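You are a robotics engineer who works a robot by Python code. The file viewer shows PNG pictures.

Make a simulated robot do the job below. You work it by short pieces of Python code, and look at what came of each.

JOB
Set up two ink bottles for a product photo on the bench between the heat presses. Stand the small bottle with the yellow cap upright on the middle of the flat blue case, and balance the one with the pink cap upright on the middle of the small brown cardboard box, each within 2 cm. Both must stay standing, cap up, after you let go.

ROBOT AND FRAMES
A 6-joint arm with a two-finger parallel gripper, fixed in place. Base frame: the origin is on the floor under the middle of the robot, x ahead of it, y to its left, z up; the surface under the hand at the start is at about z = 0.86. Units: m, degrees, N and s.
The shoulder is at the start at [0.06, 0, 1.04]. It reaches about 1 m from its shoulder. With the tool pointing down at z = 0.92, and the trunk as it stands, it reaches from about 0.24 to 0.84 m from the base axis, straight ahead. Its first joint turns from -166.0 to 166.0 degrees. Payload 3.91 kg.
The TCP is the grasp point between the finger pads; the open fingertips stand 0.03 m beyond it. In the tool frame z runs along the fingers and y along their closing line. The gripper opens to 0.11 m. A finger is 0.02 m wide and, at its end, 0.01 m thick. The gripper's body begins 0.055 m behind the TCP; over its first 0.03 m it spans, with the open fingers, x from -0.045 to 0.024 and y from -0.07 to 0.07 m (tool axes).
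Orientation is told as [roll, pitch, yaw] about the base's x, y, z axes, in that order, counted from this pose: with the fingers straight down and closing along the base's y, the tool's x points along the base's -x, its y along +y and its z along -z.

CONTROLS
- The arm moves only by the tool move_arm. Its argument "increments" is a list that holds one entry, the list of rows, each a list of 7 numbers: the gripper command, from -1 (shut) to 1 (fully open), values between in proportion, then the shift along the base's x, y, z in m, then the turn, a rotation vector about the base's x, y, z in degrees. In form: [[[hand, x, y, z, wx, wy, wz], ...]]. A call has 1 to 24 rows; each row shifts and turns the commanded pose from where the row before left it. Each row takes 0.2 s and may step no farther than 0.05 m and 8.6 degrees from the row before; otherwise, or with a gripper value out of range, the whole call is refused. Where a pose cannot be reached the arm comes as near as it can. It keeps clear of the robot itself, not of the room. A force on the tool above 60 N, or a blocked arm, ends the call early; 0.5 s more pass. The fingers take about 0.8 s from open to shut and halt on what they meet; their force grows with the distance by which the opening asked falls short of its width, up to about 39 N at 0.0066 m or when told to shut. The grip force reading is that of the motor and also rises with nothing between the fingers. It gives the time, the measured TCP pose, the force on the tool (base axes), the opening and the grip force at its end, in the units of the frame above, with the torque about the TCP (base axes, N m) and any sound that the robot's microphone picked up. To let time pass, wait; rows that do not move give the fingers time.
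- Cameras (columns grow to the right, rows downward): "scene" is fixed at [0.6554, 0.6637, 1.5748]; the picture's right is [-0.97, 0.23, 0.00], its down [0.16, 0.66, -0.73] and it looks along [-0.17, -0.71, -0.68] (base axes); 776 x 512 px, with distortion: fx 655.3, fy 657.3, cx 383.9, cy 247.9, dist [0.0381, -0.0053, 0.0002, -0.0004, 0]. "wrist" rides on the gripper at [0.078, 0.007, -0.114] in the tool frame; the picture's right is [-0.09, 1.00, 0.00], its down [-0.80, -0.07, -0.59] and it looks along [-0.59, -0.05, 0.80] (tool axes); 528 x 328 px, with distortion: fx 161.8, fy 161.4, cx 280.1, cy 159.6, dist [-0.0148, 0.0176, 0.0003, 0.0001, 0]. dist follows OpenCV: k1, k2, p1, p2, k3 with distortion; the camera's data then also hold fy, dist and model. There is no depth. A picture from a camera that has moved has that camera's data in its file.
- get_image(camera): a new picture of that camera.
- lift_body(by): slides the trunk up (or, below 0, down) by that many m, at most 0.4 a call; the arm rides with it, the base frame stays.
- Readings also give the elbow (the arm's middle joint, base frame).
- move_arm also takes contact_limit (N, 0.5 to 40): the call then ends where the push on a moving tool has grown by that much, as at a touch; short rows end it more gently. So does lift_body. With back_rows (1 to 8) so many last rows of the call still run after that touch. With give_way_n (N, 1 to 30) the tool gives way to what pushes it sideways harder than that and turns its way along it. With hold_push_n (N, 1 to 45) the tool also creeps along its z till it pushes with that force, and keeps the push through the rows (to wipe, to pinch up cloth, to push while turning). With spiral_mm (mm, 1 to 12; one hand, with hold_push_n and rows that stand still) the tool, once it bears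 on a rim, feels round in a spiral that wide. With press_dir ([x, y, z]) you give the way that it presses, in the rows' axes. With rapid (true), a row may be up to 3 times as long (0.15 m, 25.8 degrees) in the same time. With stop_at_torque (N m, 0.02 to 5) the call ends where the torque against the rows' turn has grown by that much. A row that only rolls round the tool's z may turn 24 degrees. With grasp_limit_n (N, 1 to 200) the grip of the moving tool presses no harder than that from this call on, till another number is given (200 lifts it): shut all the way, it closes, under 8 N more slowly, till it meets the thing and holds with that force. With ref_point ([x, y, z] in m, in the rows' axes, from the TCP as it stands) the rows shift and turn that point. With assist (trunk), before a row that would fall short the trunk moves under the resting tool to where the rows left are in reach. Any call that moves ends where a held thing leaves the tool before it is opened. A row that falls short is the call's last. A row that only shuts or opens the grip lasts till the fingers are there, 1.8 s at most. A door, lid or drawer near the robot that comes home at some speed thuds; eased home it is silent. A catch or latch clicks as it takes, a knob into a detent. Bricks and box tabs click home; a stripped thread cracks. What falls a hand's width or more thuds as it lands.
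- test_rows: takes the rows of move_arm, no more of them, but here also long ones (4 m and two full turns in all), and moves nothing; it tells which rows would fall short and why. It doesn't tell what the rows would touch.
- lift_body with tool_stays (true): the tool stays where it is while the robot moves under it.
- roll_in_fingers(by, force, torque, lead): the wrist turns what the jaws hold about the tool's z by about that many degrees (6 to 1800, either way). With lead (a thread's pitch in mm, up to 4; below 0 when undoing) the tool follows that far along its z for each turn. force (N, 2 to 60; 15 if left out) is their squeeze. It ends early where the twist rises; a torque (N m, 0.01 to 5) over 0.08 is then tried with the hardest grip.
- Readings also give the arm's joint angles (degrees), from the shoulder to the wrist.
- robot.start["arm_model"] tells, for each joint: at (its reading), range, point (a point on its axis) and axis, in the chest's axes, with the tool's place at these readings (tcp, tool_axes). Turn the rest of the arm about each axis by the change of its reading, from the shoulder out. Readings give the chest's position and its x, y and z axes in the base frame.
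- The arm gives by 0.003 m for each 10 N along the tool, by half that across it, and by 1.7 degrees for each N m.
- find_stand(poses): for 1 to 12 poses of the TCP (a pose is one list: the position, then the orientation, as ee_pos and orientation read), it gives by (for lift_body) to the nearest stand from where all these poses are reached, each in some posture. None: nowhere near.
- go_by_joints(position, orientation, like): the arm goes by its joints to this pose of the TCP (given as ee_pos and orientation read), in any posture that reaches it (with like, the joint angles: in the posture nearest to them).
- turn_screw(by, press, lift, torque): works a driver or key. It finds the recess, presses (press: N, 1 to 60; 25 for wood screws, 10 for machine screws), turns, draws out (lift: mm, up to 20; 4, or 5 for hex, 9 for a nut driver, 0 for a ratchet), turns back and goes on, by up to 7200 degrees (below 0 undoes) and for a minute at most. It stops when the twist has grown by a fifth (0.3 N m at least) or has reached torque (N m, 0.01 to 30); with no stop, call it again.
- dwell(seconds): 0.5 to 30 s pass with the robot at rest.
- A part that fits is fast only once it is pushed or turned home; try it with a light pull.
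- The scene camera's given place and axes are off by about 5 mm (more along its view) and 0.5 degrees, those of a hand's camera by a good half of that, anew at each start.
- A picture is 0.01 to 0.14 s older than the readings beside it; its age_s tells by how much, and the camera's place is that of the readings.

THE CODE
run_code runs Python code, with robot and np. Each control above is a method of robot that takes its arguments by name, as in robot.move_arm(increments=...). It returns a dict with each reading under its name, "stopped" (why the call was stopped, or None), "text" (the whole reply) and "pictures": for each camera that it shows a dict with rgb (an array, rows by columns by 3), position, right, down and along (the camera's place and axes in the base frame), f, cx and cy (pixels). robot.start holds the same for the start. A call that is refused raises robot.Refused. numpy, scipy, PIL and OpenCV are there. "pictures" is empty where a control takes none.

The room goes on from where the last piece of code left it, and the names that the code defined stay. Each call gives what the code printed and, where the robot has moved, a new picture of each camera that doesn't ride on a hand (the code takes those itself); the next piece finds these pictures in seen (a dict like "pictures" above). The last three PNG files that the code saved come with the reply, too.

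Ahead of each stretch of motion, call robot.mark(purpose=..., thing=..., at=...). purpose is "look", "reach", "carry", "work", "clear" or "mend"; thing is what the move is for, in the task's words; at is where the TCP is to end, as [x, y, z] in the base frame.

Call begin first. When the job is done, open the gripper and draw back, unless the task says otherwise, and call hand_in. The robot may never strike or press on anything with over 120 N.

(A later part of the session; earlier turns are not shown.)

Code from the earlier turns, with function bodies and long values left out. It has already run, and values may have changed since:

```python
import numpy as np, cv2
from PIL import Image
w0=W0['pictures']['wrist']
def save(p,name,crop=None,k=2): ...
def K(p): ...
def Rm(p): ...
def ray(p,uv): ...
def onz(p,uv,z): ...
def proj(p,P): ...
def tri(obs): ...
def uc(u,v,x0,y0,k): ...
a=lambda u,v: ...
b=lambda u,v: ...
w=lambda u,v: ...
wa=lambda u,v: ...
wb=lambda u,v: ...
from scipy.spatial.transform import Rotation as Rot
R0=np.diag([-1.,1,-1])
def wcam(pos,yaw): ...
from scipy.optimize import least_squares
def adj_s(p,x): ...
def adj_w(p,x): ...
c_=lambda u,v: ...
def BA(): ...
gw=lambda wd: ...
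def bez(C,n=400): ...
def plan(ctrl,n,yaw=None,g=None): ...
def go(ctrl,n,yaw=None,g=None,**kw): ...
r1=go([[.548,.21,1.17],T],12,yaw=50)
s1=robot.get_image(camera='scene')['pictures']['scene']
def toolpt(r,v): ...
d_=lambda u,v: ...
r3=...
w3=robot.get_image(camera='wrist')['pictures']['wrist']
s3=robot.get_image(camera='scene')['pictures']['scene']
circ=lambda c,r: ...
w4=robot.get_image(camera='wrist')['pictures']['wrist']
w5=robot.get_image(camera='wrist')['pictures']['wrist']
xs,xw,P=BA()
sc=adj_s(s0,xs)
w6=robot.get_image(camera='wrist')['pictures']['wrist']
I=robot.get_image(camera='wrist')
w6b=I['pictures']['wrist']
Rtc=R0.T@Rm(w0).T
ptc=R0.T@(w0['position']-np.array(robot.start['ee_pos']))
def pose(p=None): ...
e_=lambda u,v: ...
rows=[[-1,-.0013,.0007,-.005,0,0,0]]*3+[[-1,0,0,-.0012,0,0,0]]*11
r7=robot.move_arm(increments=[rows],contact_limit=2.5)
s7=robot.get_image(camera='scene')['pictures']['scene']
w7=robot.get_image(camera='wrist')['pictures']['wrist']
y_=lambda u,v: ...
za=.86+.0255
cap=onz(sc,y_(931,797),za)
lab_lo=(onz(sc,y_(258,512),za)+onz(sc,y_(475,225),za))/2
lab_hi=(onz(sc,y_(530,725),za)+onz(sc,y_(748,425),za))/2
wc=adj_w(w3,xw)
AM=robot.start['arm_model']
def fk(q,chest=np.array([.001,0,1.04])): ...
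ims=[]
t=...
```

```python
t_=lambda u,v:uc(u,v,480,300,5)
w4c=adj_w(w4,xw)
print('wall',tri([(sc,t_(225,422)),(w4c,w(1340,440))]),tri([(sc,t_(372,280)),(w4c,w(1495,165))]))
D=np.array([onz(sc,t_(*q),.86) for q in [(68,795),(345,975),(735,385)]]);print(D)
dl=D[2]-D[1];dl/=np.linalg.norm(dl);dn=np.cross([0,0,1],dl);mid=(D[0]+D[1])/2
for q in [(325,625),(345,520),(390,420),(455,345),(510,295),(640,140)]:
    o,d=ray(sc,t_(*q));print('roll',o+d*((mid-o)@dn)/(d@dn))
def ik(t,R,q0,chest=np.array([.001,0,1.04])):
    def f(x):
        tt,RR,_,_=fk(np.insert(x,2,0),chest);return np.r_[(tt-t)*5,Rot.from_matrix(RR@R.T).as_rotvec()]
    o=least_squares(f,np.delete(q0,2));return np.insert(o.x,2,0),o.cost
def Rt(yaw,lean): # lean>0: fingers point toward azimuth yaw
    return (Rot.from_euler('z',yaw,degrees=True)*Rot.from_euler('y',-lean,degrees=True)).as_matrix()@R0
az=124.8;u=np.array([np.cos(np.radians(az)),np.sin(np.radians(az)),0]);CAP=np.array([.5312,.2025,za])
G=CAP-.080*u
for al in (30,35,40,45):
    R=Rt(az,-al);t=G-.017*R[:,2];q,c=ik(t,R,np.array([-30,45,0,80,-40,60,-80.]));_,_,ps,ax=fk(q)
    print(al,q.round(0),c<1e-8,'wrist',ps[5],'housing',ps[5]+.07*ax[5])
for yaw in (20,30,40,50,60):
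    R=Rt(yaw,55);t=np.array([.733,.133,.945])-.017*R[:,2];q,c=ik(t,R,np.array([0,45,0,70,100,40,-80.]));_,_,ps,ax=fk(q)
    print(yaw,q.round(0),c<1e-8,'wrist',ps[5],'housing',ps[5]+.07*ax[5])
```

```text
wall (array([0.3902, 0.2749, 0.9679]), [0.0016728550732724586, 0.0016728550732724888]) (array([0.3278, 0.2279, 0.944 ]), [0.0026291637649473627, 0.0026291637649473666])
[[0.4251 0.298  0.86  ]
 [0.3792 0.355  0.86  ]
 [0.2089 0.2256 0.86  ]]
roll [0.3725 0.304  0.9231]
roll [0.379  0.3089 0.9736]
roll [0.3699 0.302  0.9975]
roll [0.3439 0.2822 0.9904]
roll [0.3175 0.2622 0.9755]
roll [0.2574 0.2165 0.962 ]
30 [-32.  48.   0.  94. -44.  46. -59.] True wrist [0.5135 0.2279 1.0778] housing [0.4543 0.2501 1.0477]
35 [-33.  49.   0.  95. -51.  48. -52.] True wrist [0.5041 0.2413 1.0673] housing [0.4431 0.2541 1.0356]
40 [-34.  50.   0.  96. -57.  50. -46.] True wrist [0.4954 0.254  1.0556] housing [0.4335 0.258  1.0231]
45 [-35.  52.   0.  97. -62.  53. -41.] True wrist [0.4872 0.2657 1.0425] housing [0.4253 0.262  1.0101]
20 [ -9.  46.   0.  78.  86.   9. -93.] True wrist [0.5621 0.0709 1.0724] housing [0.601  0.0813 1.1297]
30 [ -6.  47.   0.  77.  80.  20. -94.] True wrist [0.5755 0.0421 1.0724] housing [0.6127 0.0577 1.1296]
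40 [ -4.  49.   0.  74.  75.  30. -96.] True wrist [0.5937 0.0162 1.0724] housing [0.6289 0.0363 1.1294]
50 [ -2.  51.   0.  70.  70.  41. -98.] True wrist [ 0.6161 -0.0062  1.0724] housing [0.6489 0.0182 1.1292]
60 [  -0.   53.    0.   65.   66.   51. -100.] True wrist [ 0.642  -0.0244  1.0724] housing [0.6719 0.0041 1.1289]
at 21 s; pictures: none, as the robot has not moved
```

```python
robot.mark(purpose='clear',thing='bottle with the pink cap',at=[.714,-.058,1.09])
go_=gw(.085)
rows=[[-1,0,0,-.0013,0,0,0],[gw(.036),0,0,0,0,0,0],[gw(.06),0,0,0,0,0,0]]+[[go_,0,0,dz,0,0,0] for dz in (.007,.016,.018,.014)]
r8=robot.move_arm(increments=[rows]);print(r8['text'])
def path(t0,Ra,ctrl,Rb,n,g,ra=0.,rb=1.):
    B=bez([t0]+list(ctrl));L=np.r_[0,np.cumsum(np.linalg.norm(np.diff(B,axis=0),axis=1))]
    t=np.linspace(0,1,n+1);s=t*t*(3-2*t)
    Q=np.stack([np.interp(s*L[-1],L,B[:,i]) for i in range(3)],1)
    tr=np.clip((t-ra)/(rb-ra),0,1);sr=tr*tr*(3-2*tr)
    rv=Rot.from_matrix(Rb@Ra.T).as_rotvec(degrees=True)
    rows=[[float(g),*map(float,Q[i+1]-Q[i]),*map(float,rv*(sr[i+1]-sr[i]))] for i in range(n)]
    return rows,Q,[Rot.from_rotvec(rv*x,degrees=True).as_matrix()@Ra for x in sr]
Rg=Rt(az,-32);TG=G-.015*Rg[:,2];PRE=TG-.07*Rg[:,2]
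t0=np.array([.7135,-.058,1.0887])
rows,Q,Rs=path(t0,Rt(50,0),[t0+[-.03,.04,.03],PRE-.12*Rg[:,2],PRE],Rg,16,go_,.04,1.)
tr=robot.test_rows(increments=[rows])['text'];print(tr)
if not r8['stopped'] and 'every row' in tr:
    robot.mark(purpose='mend',thing='bottle with the yellow cap',at=list(map(float,TG)))
    r9=robot.move_arm(increments=[rows]);print(r9['text'],PRE)
w9=robot.get_image(camera='wrist')['pictures']['wrist'];save(w9,'w9.png',k=3);print(pose(w9)[0])
```

```text
clock: 23.8
ee_pos: [0.7139, -0.0583, 1.0885]
orientation: [-0.1, 0.1, 50.0]
contact_force: [0.2, 0.5, 1.2]
wrist_torque: [-0.01, 0.04, 0.02]
width: 0.0849
grasp_force: 0.0
joint angles: [-0.7, 49.1, 0.0, 43.1, -0.2, 87.7, -49.3]
elbow: [0.351, 0.0001, 1.3553]
joints allow a turn about the tool's z of: [220.0, -120.0]
trunk travel left (down, up): [-0.455, 0.085]
chest position: [0.0019, -0.0001, 1.0396]
chest axes: [[1.0, 0.0, -0.0018], [0.0, 1.0, 0.0001], [0.0018, -0.0001, 1.0]]
every row is in reach
clock: 27.8
ee_pos: [0.5509, 0.174, 0.9585]
orientation: [0.0, 31.8, 124.5]
contact_force: [0.3, 0.0, 0.3]
wrist_torque: [0.0, -0.03, 0.02]
width: 0.0849
grasp_force: 0.1
joint angles: [-37.1, 42.0, 0.0, 92.9, -40.5, 54.4, -60.5]
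elbow: [0.2583, 0.1527, 1.393]
joints allow a turn about the tool's z of: [230.0, -110.0]
trunk travel left (down, up): [-0.455, 0.085]
chest position: [0.0008, 0.001, 1.0394]
chest axes: [[1.0, 0.0, -0.001], [0.0, 1.0, -0.001], [0.001, 0.001, 1.0]] [0.5512 0.1738 0.9576]
[0.5519 0.1753 0.9579]
at 28 s; pictures: scene, w9.png
```

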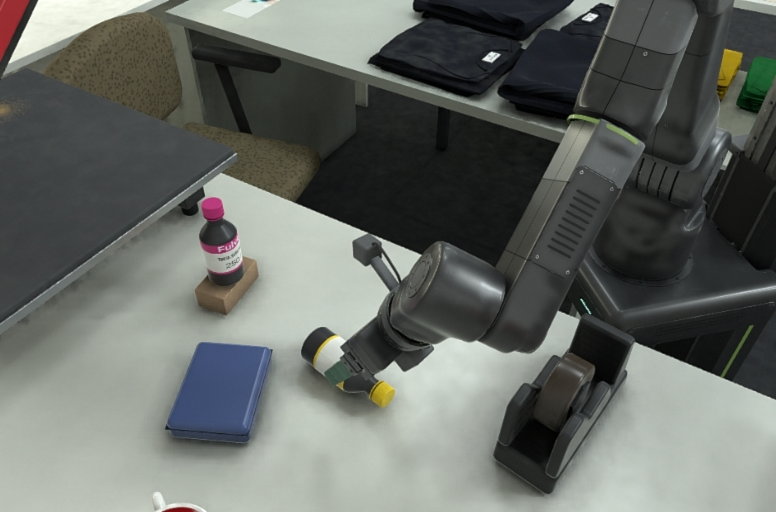

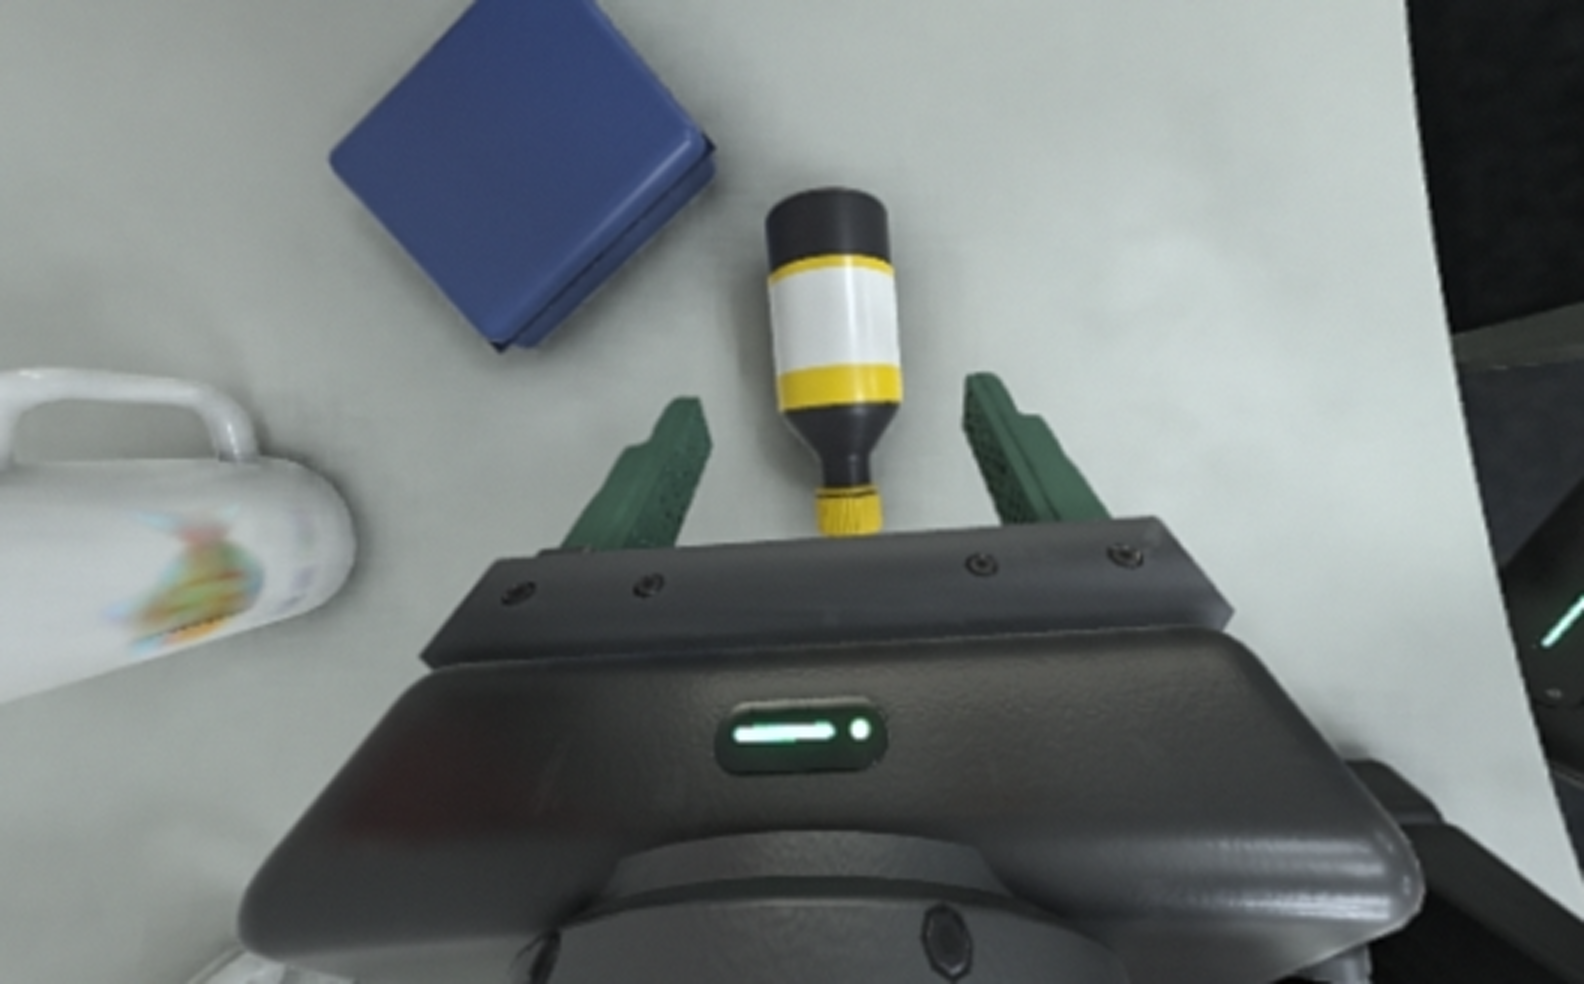

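```python
wc=adj_w(w9,xw)
m=lambda p,q:(onz(wc,w(*p),za)+onz(wc,w(*q),za))/2
A_,B_,C_=m((768,279),(894,269)),m((780,412),(902,402)),m((817,510),(882,508))
print(A_,B_,C_,np.degrees(np.arctan2(*(C_-A_)[[1,0]])))
cs=np.array([onz(wc,w(*q),.881) for q in [(717,147),(501,353)]]);print('case',cs)
G2=B_-.0234*u;print(G,G2)
if np.linalg.norm(G2-G)<.005:
    TG=(G+G2)/2-.015*Rg[:,2]
    t0=(pose(w9)[0]+PRE)/2
    rows,Q,Rs=path(t0,Rg,[TG],Rg,7,go_)
    r10=robot.move_arm(increments=[rows]);print(r10['text'],TG)
    w10=robot.get_image(camera='wrist')['pictures']['wrist'];save(w10,'w10.png',k=3);print(pose(w10)[0])
```

```text
[0.5938 0.1125 0.8855] [0.562  0.1588 0.8855] [0.5364 0.1954 0.8855] 124.71799134852907
case [[0.6638 0.0893 0.881 ]
 [0.7073 0.2141 0.881 ]]
[0.5769 0.1368 0.8855] [0.5754 0.1396 0.8855]
clock: 29.5
ee_pos: [0.5715, 0.1443, 0.8972]
orientation: [0.1, 31.8, 124.5]
contact_force: [0.3, -0.1, -0.3]
wrist_torque: [0.01, 0.02, -0.02]
width: 0.0849
grasp_force: 0.0
joint angles: [-32.4, 48.5, 0.0, 94.5, -46.8, 46.4, -56.1]
elbow: [0.304, 0.1544, 1.3616]
joints allow a turn about the tool's z of: [220.0, -110.0]
trunk travel left (down, up): [-0.455, 0.085]
chest position: [0.0011, 0.001, 1.0394]
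chest axes: [[1.0, 0.0, -0.0013], [0.0, 1.0, -0.0009], [0.0013, 0.0009, 1.0]] [0.5716 0.1447 0.8982]
[0.5715 0.1447 0.8974]
at 30 s; pictures: scene, w10.png
```

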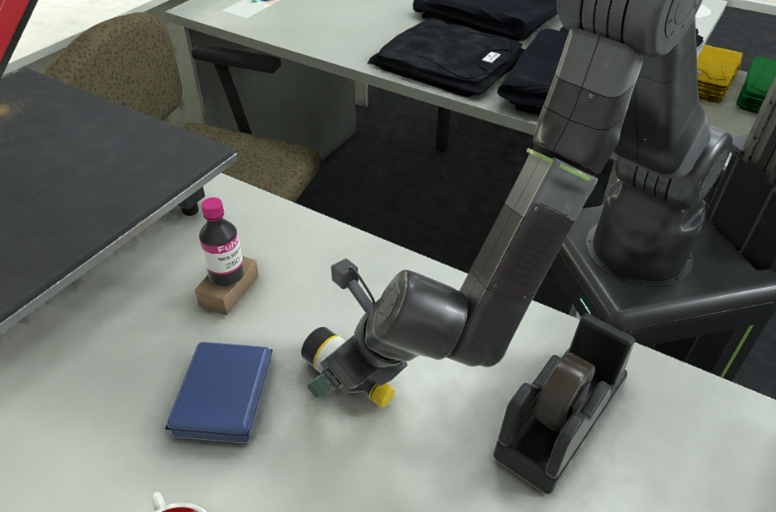

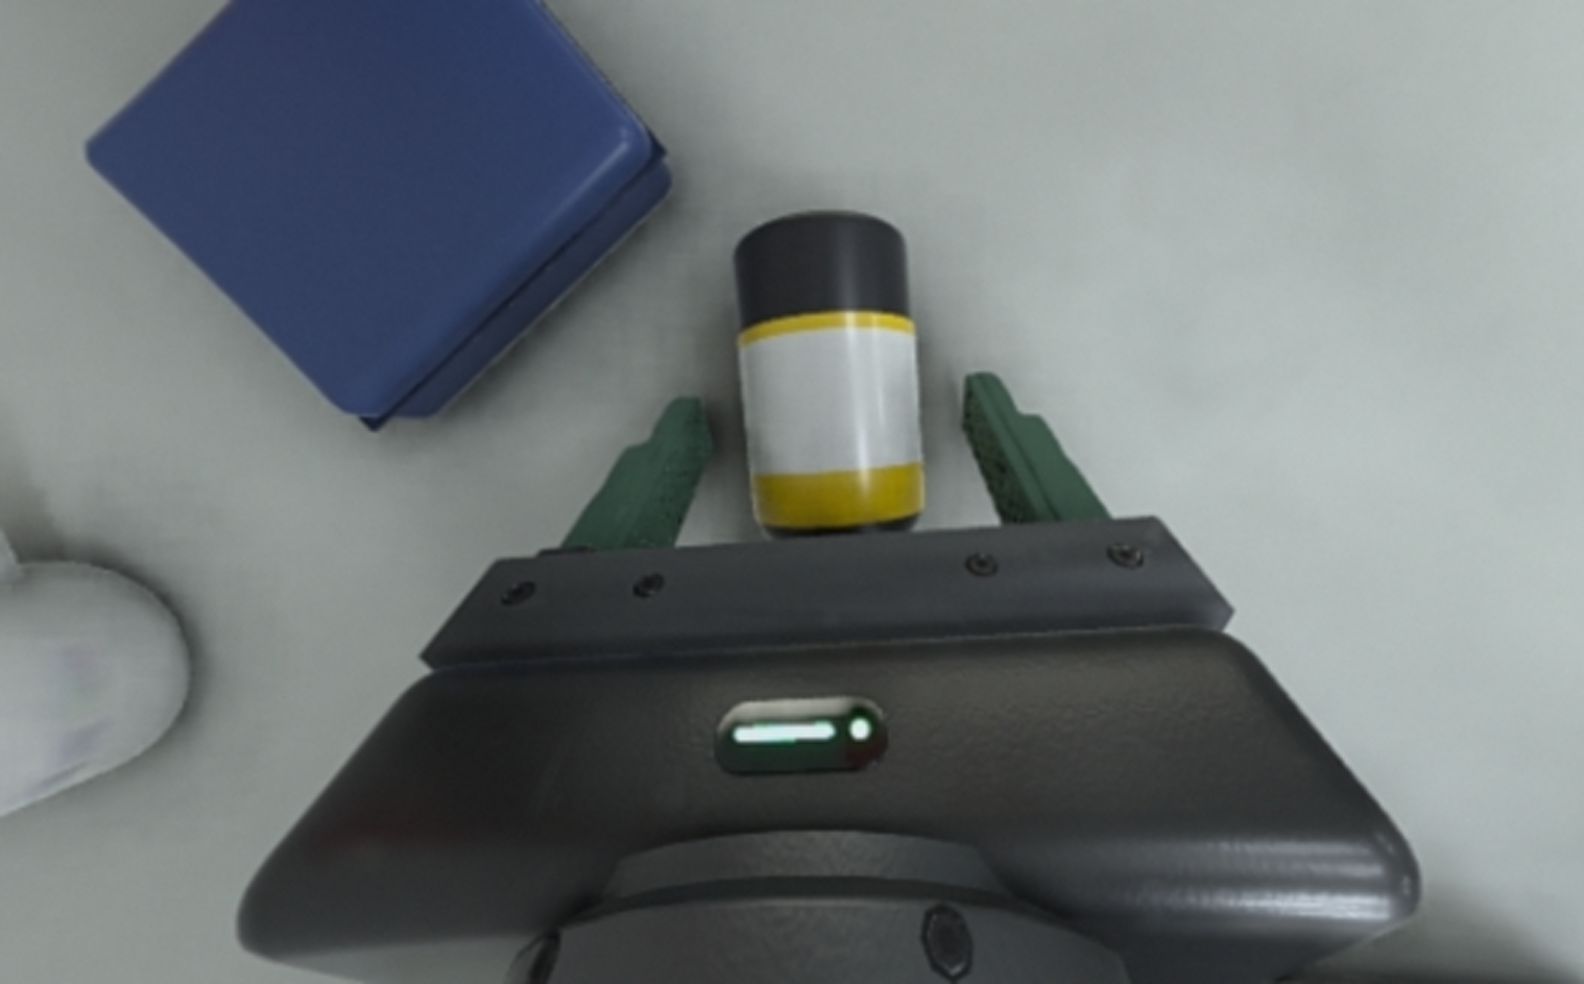

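```python
r11=robot.move_arm(increments=[[[-1,0,0,0,0,0,0]]],grasp_limit_n=30);print(r11['text'])
w11=robot.get_image(camera='wrist')['pictures']['wrist'];save(w11,'w11.png',(200,50,360,190),6)
t11,R11=pose(w11)
sm=np.array([onz(sc,a(*q),.881) for q in [(614,596),(74,996),(495,1030)]]);print(sm,(sm[0]+sm[1])/2,(sm[2]+P['seamB'])/2)
CASE=np.array([.7345,.134,.892])
base_w=B_-.078*u; base_t=R11.T@(base_w-t11);base_t[1]=0;u_t=Rg.T@u;print(base_t,u_t)
Rp=Rt(40,58);print(Rp@u_t)
TP=CASE-Rp@base_t;print(TP)
H=TP+[0,0,.03]
rowsC,Q,Rs=path(TG,Rg,[TG+[0,0,.15],[.62,.15,1.07],H+[0,.005,.08],H],Rp,24,-1,.08,.96)
print(np.abs(np.linalg.norm(np.array(rowsC)[:,4:],axis=1)).max())
q=np.array(r11['joint angles'])
def dpink(X):
    X=np.atleast_2d(X);c=np.c_[np.full(len(X),.714),np.full(len(X),-.058),np.clip(X[:,2],.86,1.02)];return np.linalg.norm(X-c,axis=1).min()-.026
body=np.array([[x,y,z] for x in(-.03,.03) for y in(-.075,.075) for z in(-.055,-.12)]+[[.1,0,-.114]])
for t,R in zip(Q,Rs):
    q,c=ik(t,R,q);_,_,ps,ax=fk(q);bb=t+R@base_t;uu=R@u_t
    print(t,q.round(0),'low %.3f'%(bb[2]-.0255*np.sqrt(max(0,1-uu[2]**2))),bb[:2],'pink %.3f %.3f'%(dpink(t+body@R.T),dpink(ps[5])-.055),'hous',ps[5]+.07*ax[5])
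print(robot.test_rows(increments=[rowsC])['text'])
```

```text
clock: 31.2
ee_pos: [0.5709, 0.1448, 0.8982]
orientation: [-0.2, 32.4, 124.5]
contact_force: [1.4, 0.4, 2.0]
mean force: [-0.03, -0.02, 0.54]
wrist_torque: [-0.09, -0.12, 0.03]
width: 0.0507
grasp_force: 26.2
joint angles: [-32.5, 48.5, 0.0, 94.8, -47.6, 46.2, -55.3]
elbow: [0.3008, 0.1569, 1.3594]
joints allow a turn about the tool's z of: [220.0, -110.0]
trunk travel left (down, up): [-0.455, 0.085]
chest position: [0.0008, 0.0009, 1.0394]
chest axes: [[1.0, -0.0001, -0.001], [0.0001, 1.0, -0.0009], [0.001, 0.0009, 1.0]]
[[0.6648 0.0866 0.881 ]
 [0.8047 0.1784 0.881 ]
 [0.707  0.2119 0.881 ]] [0.7347 0.1325 0.881 ] [0.7349 0.1333 0.881 ]
[0.0443 0.     0.0434] [-0.848  -0.     -0.5299]
[-0. -0.  1.]
[0.7243 0.1254 0.9526]
8.30658373407598
[0.5716 0.1447 0.8982] [-33.  49.   0.  94. -47.  46. -56.] low 0.859 [0.6062 0.095 ] pink 0.199 0.279 hous [0.4493 0.252  1.0413]
[0.5716 0.1447 0.8997] [-33.  49.   0.  94. -47.  46. -56.] low 0.861 [0.6062 0.095 ] pink 0.199 0.279 hous [0.4494 0.2522 1.0427]
[0.5716 0.1447 0.9041] [-33.  48.   0.  94. -47.  47. -57.] low 0.865 [0.6062 0.095 ] pink 0.200 0.280 hous [0.4497 0.2528 1.047 ]
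[0.5717 0.1447 0.9111] [-33.  47.   0.  94. -45.  47. -58.] low 0.872 [0.6059 0.0949] pink 0.200 0.280 hous [0.451  0.2529 1.0549]
[0.572  0.1448 0.9205] [-32.  46.   0.  94. -43.  47. -59.] low 0.880 [0.6051 0.0946] pink 0.198 0.278 hous [0.4536 0.2518 1.0669]
[0.5727 0.1448 0.9319] [-32.  44.   0.  93. -40.  47. -60.] low 0.889 [0.6041 0.0944] pink 0.195 0.275 hous [0.4575 0.2494 1.0827]
[0.5738 0.1449 0.9452] [-31.  42.   0.  92. -35.  47. -61.] low 0.899 [0.6032 0.0944] pink 0.192 0.271 hous [0.4628 0.2455 1.1016]
[0.5758 0.145  0.9599] [-30.  40.   0.  91. -30.  46. -62.] low 0.910 [0.6026 0.0948] pink 0.189 0.266 hous [0.4693 0.2399 1.1229]
[0.5789 0.1451 0.9757] [-29.  38.   0.  90. -25.  46. -63.] low 0.922 [0.603  0.0957] pink 0.186 0.262 hous [0.4772 0.2323 1.1459]
[0.5838 0.1451 0.9922] [-27.  36.   0.  88. -19.  46. -65.] low 0.935 [0.6049 0.0974] pink 0.184 0.257 hous [0.4866 0.2225 1.1696]
[0.591  0.1451 1.0086] [-25.  35.   0.  86. -12.  46. -66.] low 0.947 [0.6092 0.0998] pink 0.181 0.252 hous [0.4976 0.2105 1.1928]
[0.6014 0.1447 1.0239] [-23.  34.   0.  84.  -5.  45. -67.] low 0.959 [0.6167 0.1029] pink 0.172 0.245 hous [0.5107 0.1965 1.2137]
[0.6152 0.1439 1.0365] [-21.  33.   0.  82.   2.  45. -68.] low 0.969 [0.6281 0.1063] pink 0.161 0.236 hous [0.5259 0.1806 1.2305]
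[0.6319 0.1425 1.0449] [-18.  34.   0.  79.   9.  44. -68.] low 0.975 [0.6427 0.1098] pink 0.149 0.222 hous [0.5427 0.1634 1.2412]
[0.6499 0.1405 1.0484] [-16.  35.   0.  77.  16.  42. -69.] low 0.978 [0.6591 0.1134] pink 0.134 0.206 hous [0.5598 0.1455 1.2454]
[0.6676 0.1382 1.0475] [-13.  36.   0.  75.  24.  40. -71.] low 0.977 [0.6758 0.1168] pink 0.119 0.186 hous [0.5758 0.1277 1.2435]
[0.684  0.1356 1.0429] [-11.  38.   0.  74.  31.  38. -73.] low 0.973 [0.6916 0.1201] pink 0.103 0.165 hous [0.59   0.1103 1.2365]
[0.6979 0.1331 1.0353] [ -9.  39.   0.  73.  40.  36. -75.] low 0.966 [0.7056 0.1231] pink 0.088 0.144 hous [0.6021 0.0937 1.2255]
[0.7089 0.1307 1.0256] [ -8.  41.   0.  72.  48.  34. -79.] low 0.958 [0.7168 0.126 ] pink 0.076 0.124 hous [0.6115 0.0781 1.2118]
[0.7164 0.1288 1.0149] [ -6.  43.   0.  72.  56.  33. -83.] low 0.949 [0.7249 0.1286] pink 0.057 0.107 hous [0.618  0.0638 1.1966]
[0.721  0.1274 1.0045] [ -5.  44.   0.  73.  64.  32. -88.] low 0.941 [0.73   0.1308] pink 0.044 0.094 hous [0.6219 0.0512 1.1814]
[0.7232 0.1264 0.9954] [ -4.  45.   0.  73.  71.  32. -92.] low 0.933 [0.7328 0.1326] pink 0.036 0.086 hous [0.6237 0.041  1.1679]
[0.7241 0.1259 0.9885] [ -3.  46.   0.  74.  75.  32. -95.] low 0.927 [0.7341 0.1338] pink 0.034 0.081 hous [0.6244 0.0341 1.1575]
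[0.7243 0.1255 0.9841] [ -3.  46.   0.  74.  77.  32. -97.] low 0.924 [0.7345 0.1341] pink 0.034 0.079 hous [0.6247 0.031  1.1517]
[0.7243 0.1254 0.9826] [ -3.  47.   0.  74.  78.  32. -97.] low 0.922 [0.7345 0.134 ] pink 0.033 0.078 hous [0.625  0.0306 1.1502]
every row is in reach
at 31 s; pictures: scene, w11.png
```

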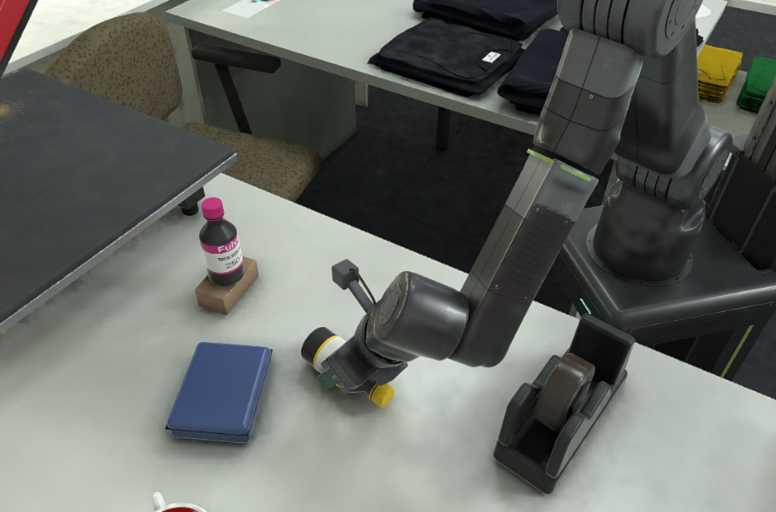

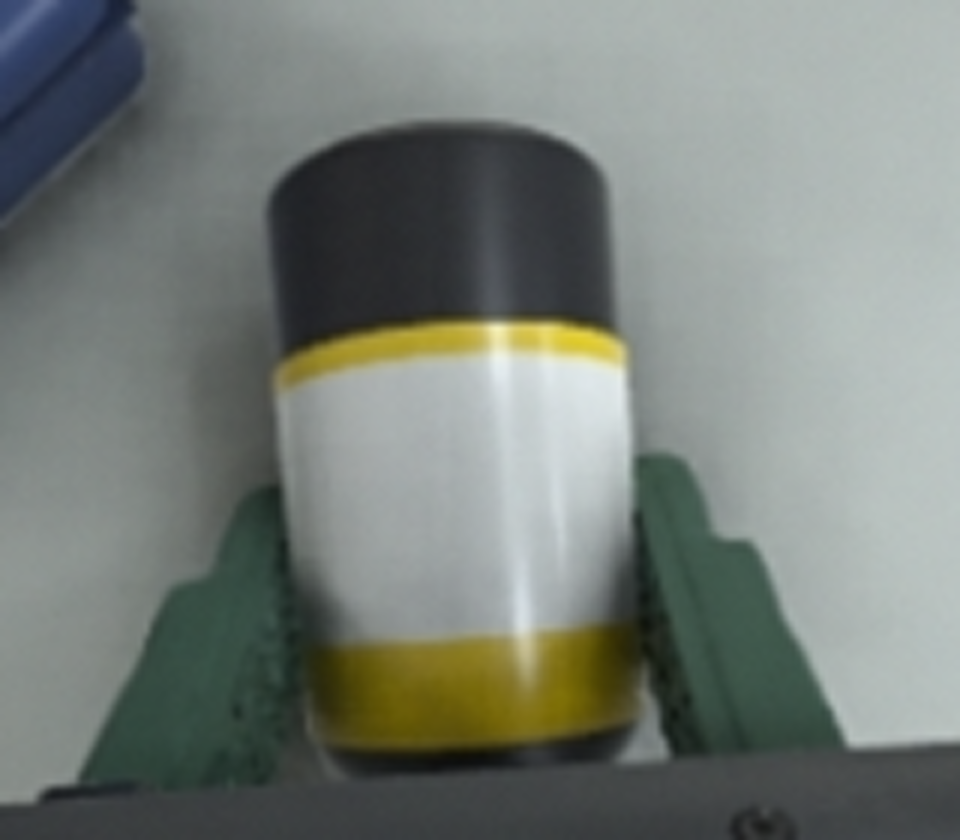

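```python
Rp=Rt(34,58);CASE=np.array([.7345,.1335,.892]);TP=CASE-Rp@base_t;H=TP+[0,0,.025]
rowsC,Q,Rs=path(TG,Rg,[TG+[0,0,.15],[.62,.15,1.06],H+[0,.005,.07],H],Rp,24,-1,.06,.98)
tr=robot.test_rows(increments=[rowsC])['text'];print(tr,min(dpink(t+body@R.T) for t,R in zip(Q,Rs)))
if 'every row' in tr:
    robot.mark(purpose='carry',thing='bottle with the yellow cap',at=list(map(float,TP)))
    r12=robot.move_arm(increments=[rowsC]);print(r12['text'],H)
w12=robot.get_image(camera='wrist')['pictures']['wrist'];save(w12,'w12.png',k=3)
s12=robot.get_image(camera='scene')['pictures']['scene'];save(s12,'s12.png',(140,260,300,450),6)
t12,R12=pose(w12);print(t12,R12@u_t,t12+R12@base_t)
print((proj(sc,[t12+R12@base_t,t12+R12@(base_t+.134*u_t),CASE])-[140,260]+.5)*6)
```

```text
every row is in reach 0.04586419891200727
clock: 36.3
ee_pos: [0.7232, 0.124, 0.9775]
orientation: [0.0, -57.7, 34.2]
contact_force: [-0.1, 0.5, -2.8]
wrist_torque: [-0.04, 0.01, 0.0]
width: 0.0507
grasp_force: 26.6
joint angles: [-3.9, 45.8, 0.0, 76.2, 81.7, 25.6, -98.1]
elbow: [0.3329, 0.0193, 1.3746]
joints allow a turn about the tool's z of: [270.0, -70.0]
trunk travel left (down, up): [-0.455, 0.085]
chest position: [0.002, -0.0008, 1.0396]
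chest axes: [[1.0, 0.0, -0.0018], [0.0, 1.0, -0.0002], [0.0018, 0.0002, 1.0]] [0.7235 0.1261 0.9776]
[0.7227 0.1232 0.9775] [0.0009 0.0006 1.    ] [0.7337 0.1307 0.9169]
[[468.8146 650.5   ]
 [347.4219 203.1205]
 [484.9664 734.6956]]
at 36 s; pictures: scene, w12.png, s12.png
```

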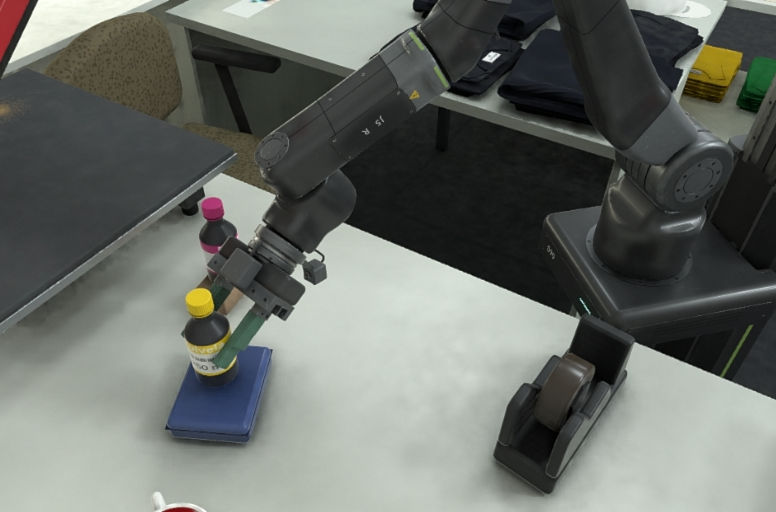

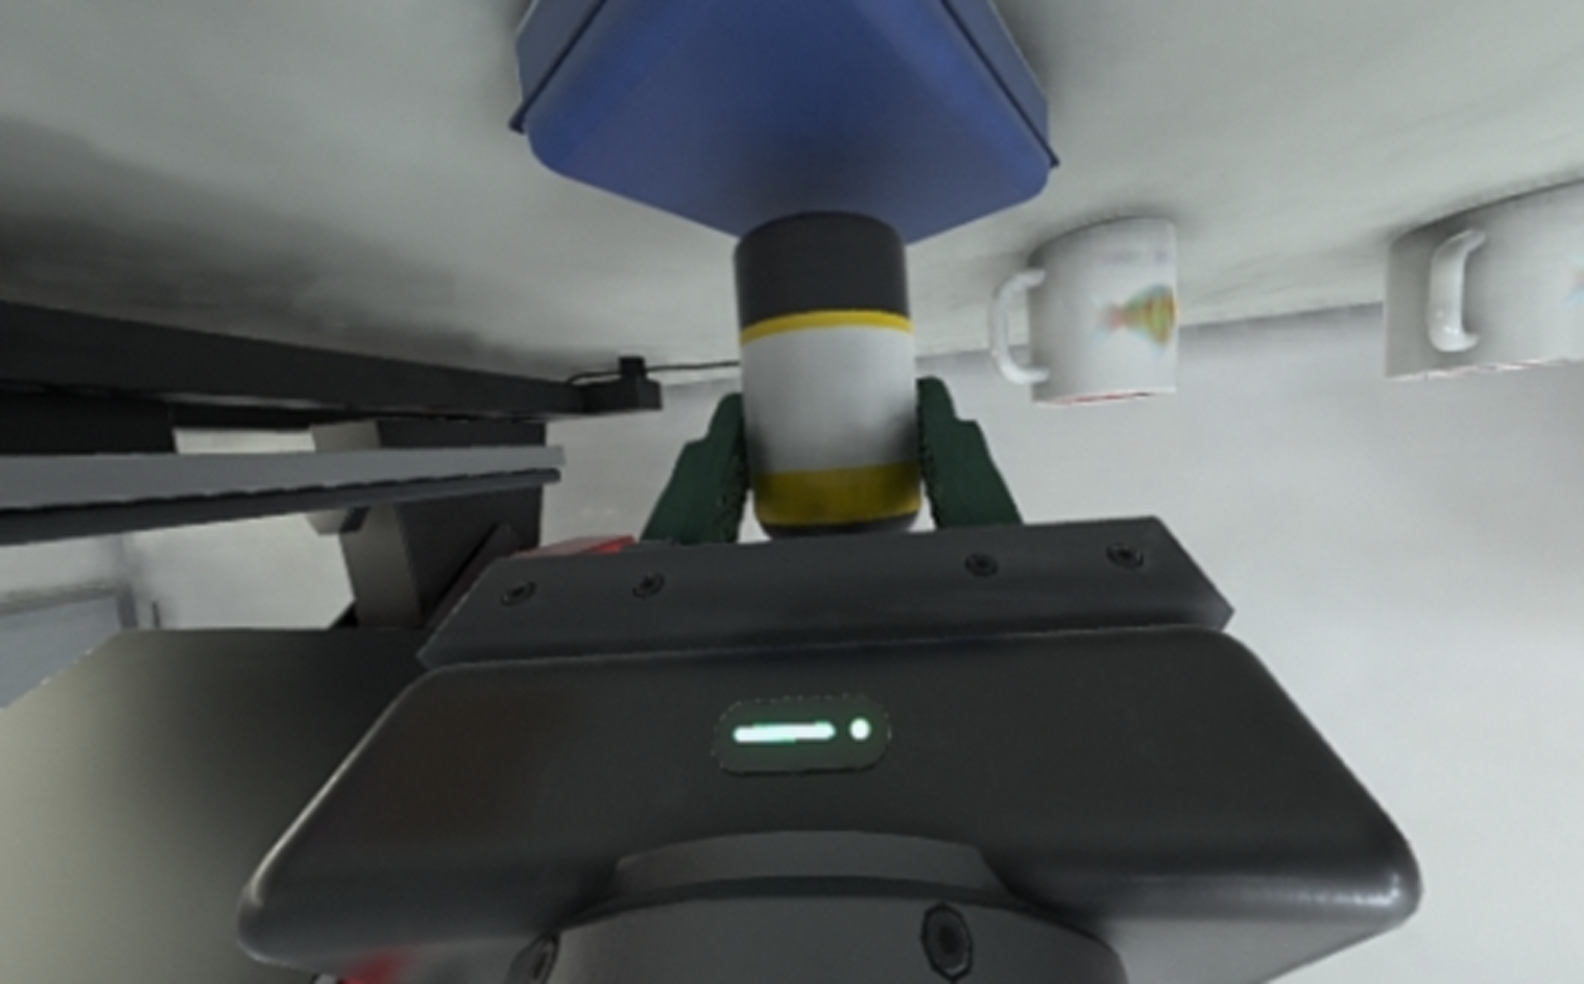

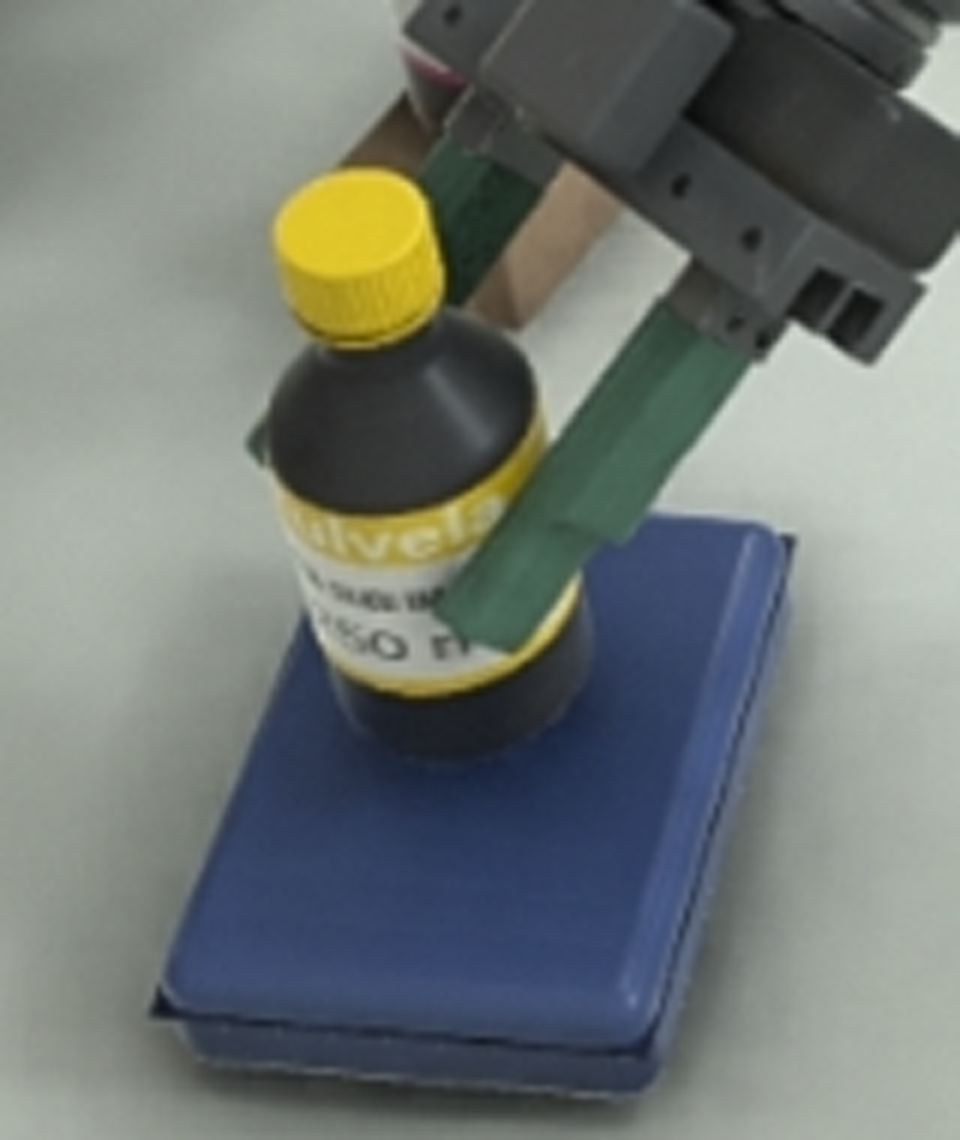

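```python
wc=adj_w(w12,xw);cc=np.array([onz(wc,w(*q),.881) for q in [(508,128),(1059,163)]]);print(cc,cc.mean(0))
rows=[[-1,.0003,.0008,-.005,0,0,0]]*3+[[-1,0,0,-.0013,0,0,0]]*15
r13=robot.move_arm(increments=[rows],contact_limit=2.5);print(r13['text'])
w13=robot.get_image(camera='wrist')['pictures']['wrist'];save(w13,'w13.png',k=3)
s13=robot.get_image(camera='scene')['pictures']['scene'];save(s13,'s13.png',(140,260,300,450),6)
t13,R13=pose(w13);print(t13,t13+R13@base_t)
```

```text
[[0.7661 0.0544 0.881 ]
 [0.7102 0.2174 0.881 ]] [0.7381 0.1359 0.881 ]
clock: 38.2
ee_pos: [0.7247, 0.1265, 0.961]
orientation: [-0.1, -57.9, 34.3]
contact_force: [0.6, 0.2, 0.7]
wrist_torque: [0.01, -0.01, -0.01]
width: 0.0507
grasp_force: 26.4
joint angles: [-3.7, 47.7, 0.0, 76.0, 85.3, 25.5, -102.2]
elbow: [0.3433, 0.0174, 1.3679]
joints allow a turn about the tool's z of: [270.0, -70.0]
trunk travel left (down, up): [-0.455, 0.085]
chest position: [0.0018, -0.0009, 1.0396]
chest axes: [[1.0, -0.0001, -0.0016], [0.0001, 1.0, -0.0001], [0.0016, 0.0001, 1.0]]
stopped in row 7: the force on the tool changed by as much as was asked; the commanded pose now lies on the row's line, as far along as the tool got
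[0.7249 0.1261 0.9599] [0.7358 0.1336 0.8993]
at 38 s; pictures: scene, w13.png, s13.png
```

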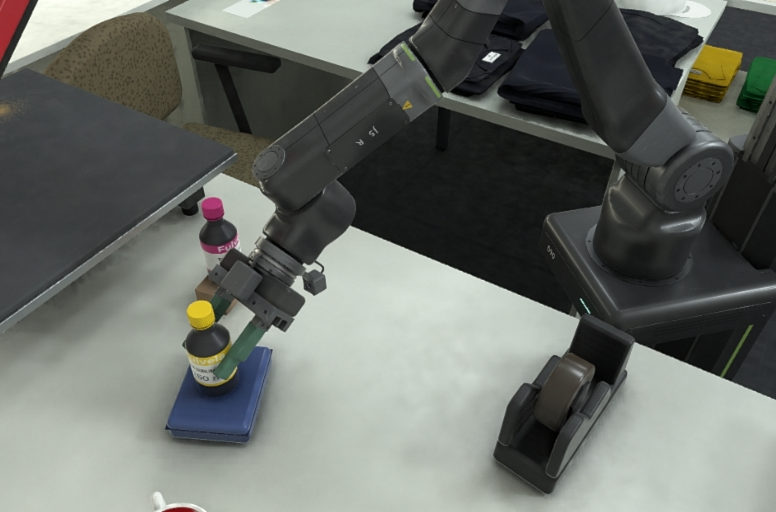

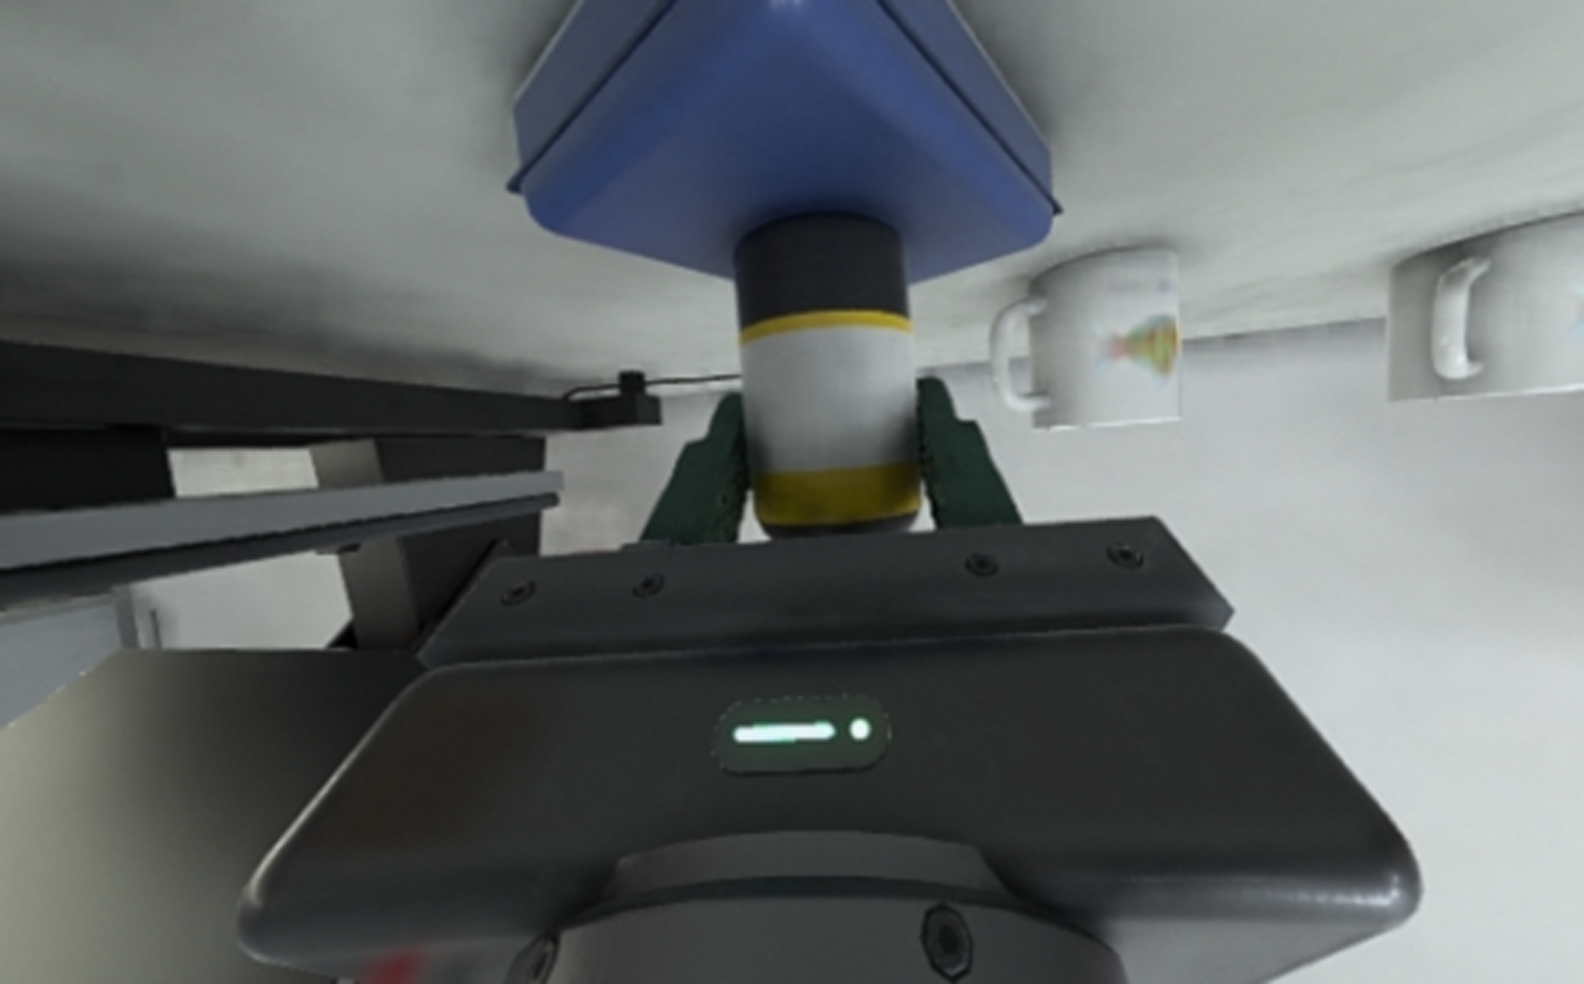

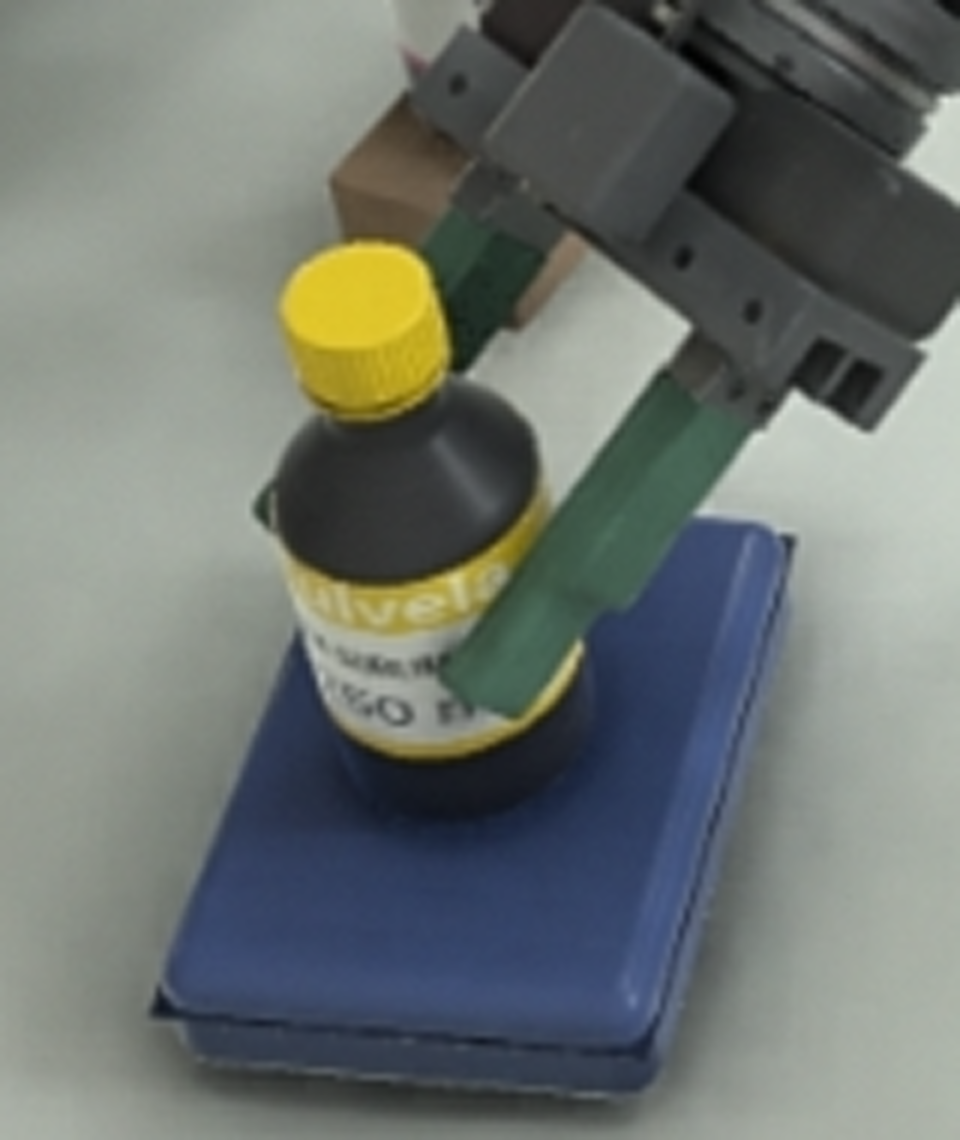

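```python
E=np.array([.585,.07,1.09])
rows,Q,Rs=path(t13,R13,[t13-.06*R13[:,2],t13-.11*R13[:,2],E],R13,10,gw(.09))
print(min(dpink(t+body@R.T) for t,R in zip(Q,Rs)))
rows=[[gw(.06),0,0,0,0,0,0],[gw(.09),0,0,0,0,0,0]]+rows
tr=robot.test_rows(increments=[rows])['text'];print(tr)
if 'every row' in tr:
    robot.mark(purpose='clear',thing='bottle with the yellow cap',at=list(map(float,E)))
    r14=robot.move_arm(increments=[rows]);print(r14['text'])
w14=robot.get_image(camera='wrist')['pictures']['wrist'];save(w14,'w14.png',k=3)
s14=robot.get_image(camera='scene')['pictures']['scene'];save(s14,'s14.png',(140,185,300,450),5)
```

```text
0.04542679173649776
every row is in reach
clock: 42.6
ee_pos: [0.5839, 0.072, 1.09]
orientation: [0.0, -57.8, 34.2]
contact_force: [-0.2, 0.2, -0.6]
wrist_torque: [0.04, 0.01, 0.03]
width: 0.0897
grasp_force: 0.1
joint angles: [0.8, 21.0, 0.0, 95.4, 70.8, 30.9, -88.4]
elbow: [0.1647, 0.0004, 1.46]
joints allow a turn about the tool's z of: [260.0, -80.0]
trunk travel left (down, up): [-0.455, 0.085]
chest position: [0.0004, 0.0, 1.039]
chest axes: [[1.0, 0.0, -0.0008], [0.0, 1.0, 0.0], [0.0008, 0.0, 1.0]]
at 43 s; pictures: scene, w14.png, s14.png
```

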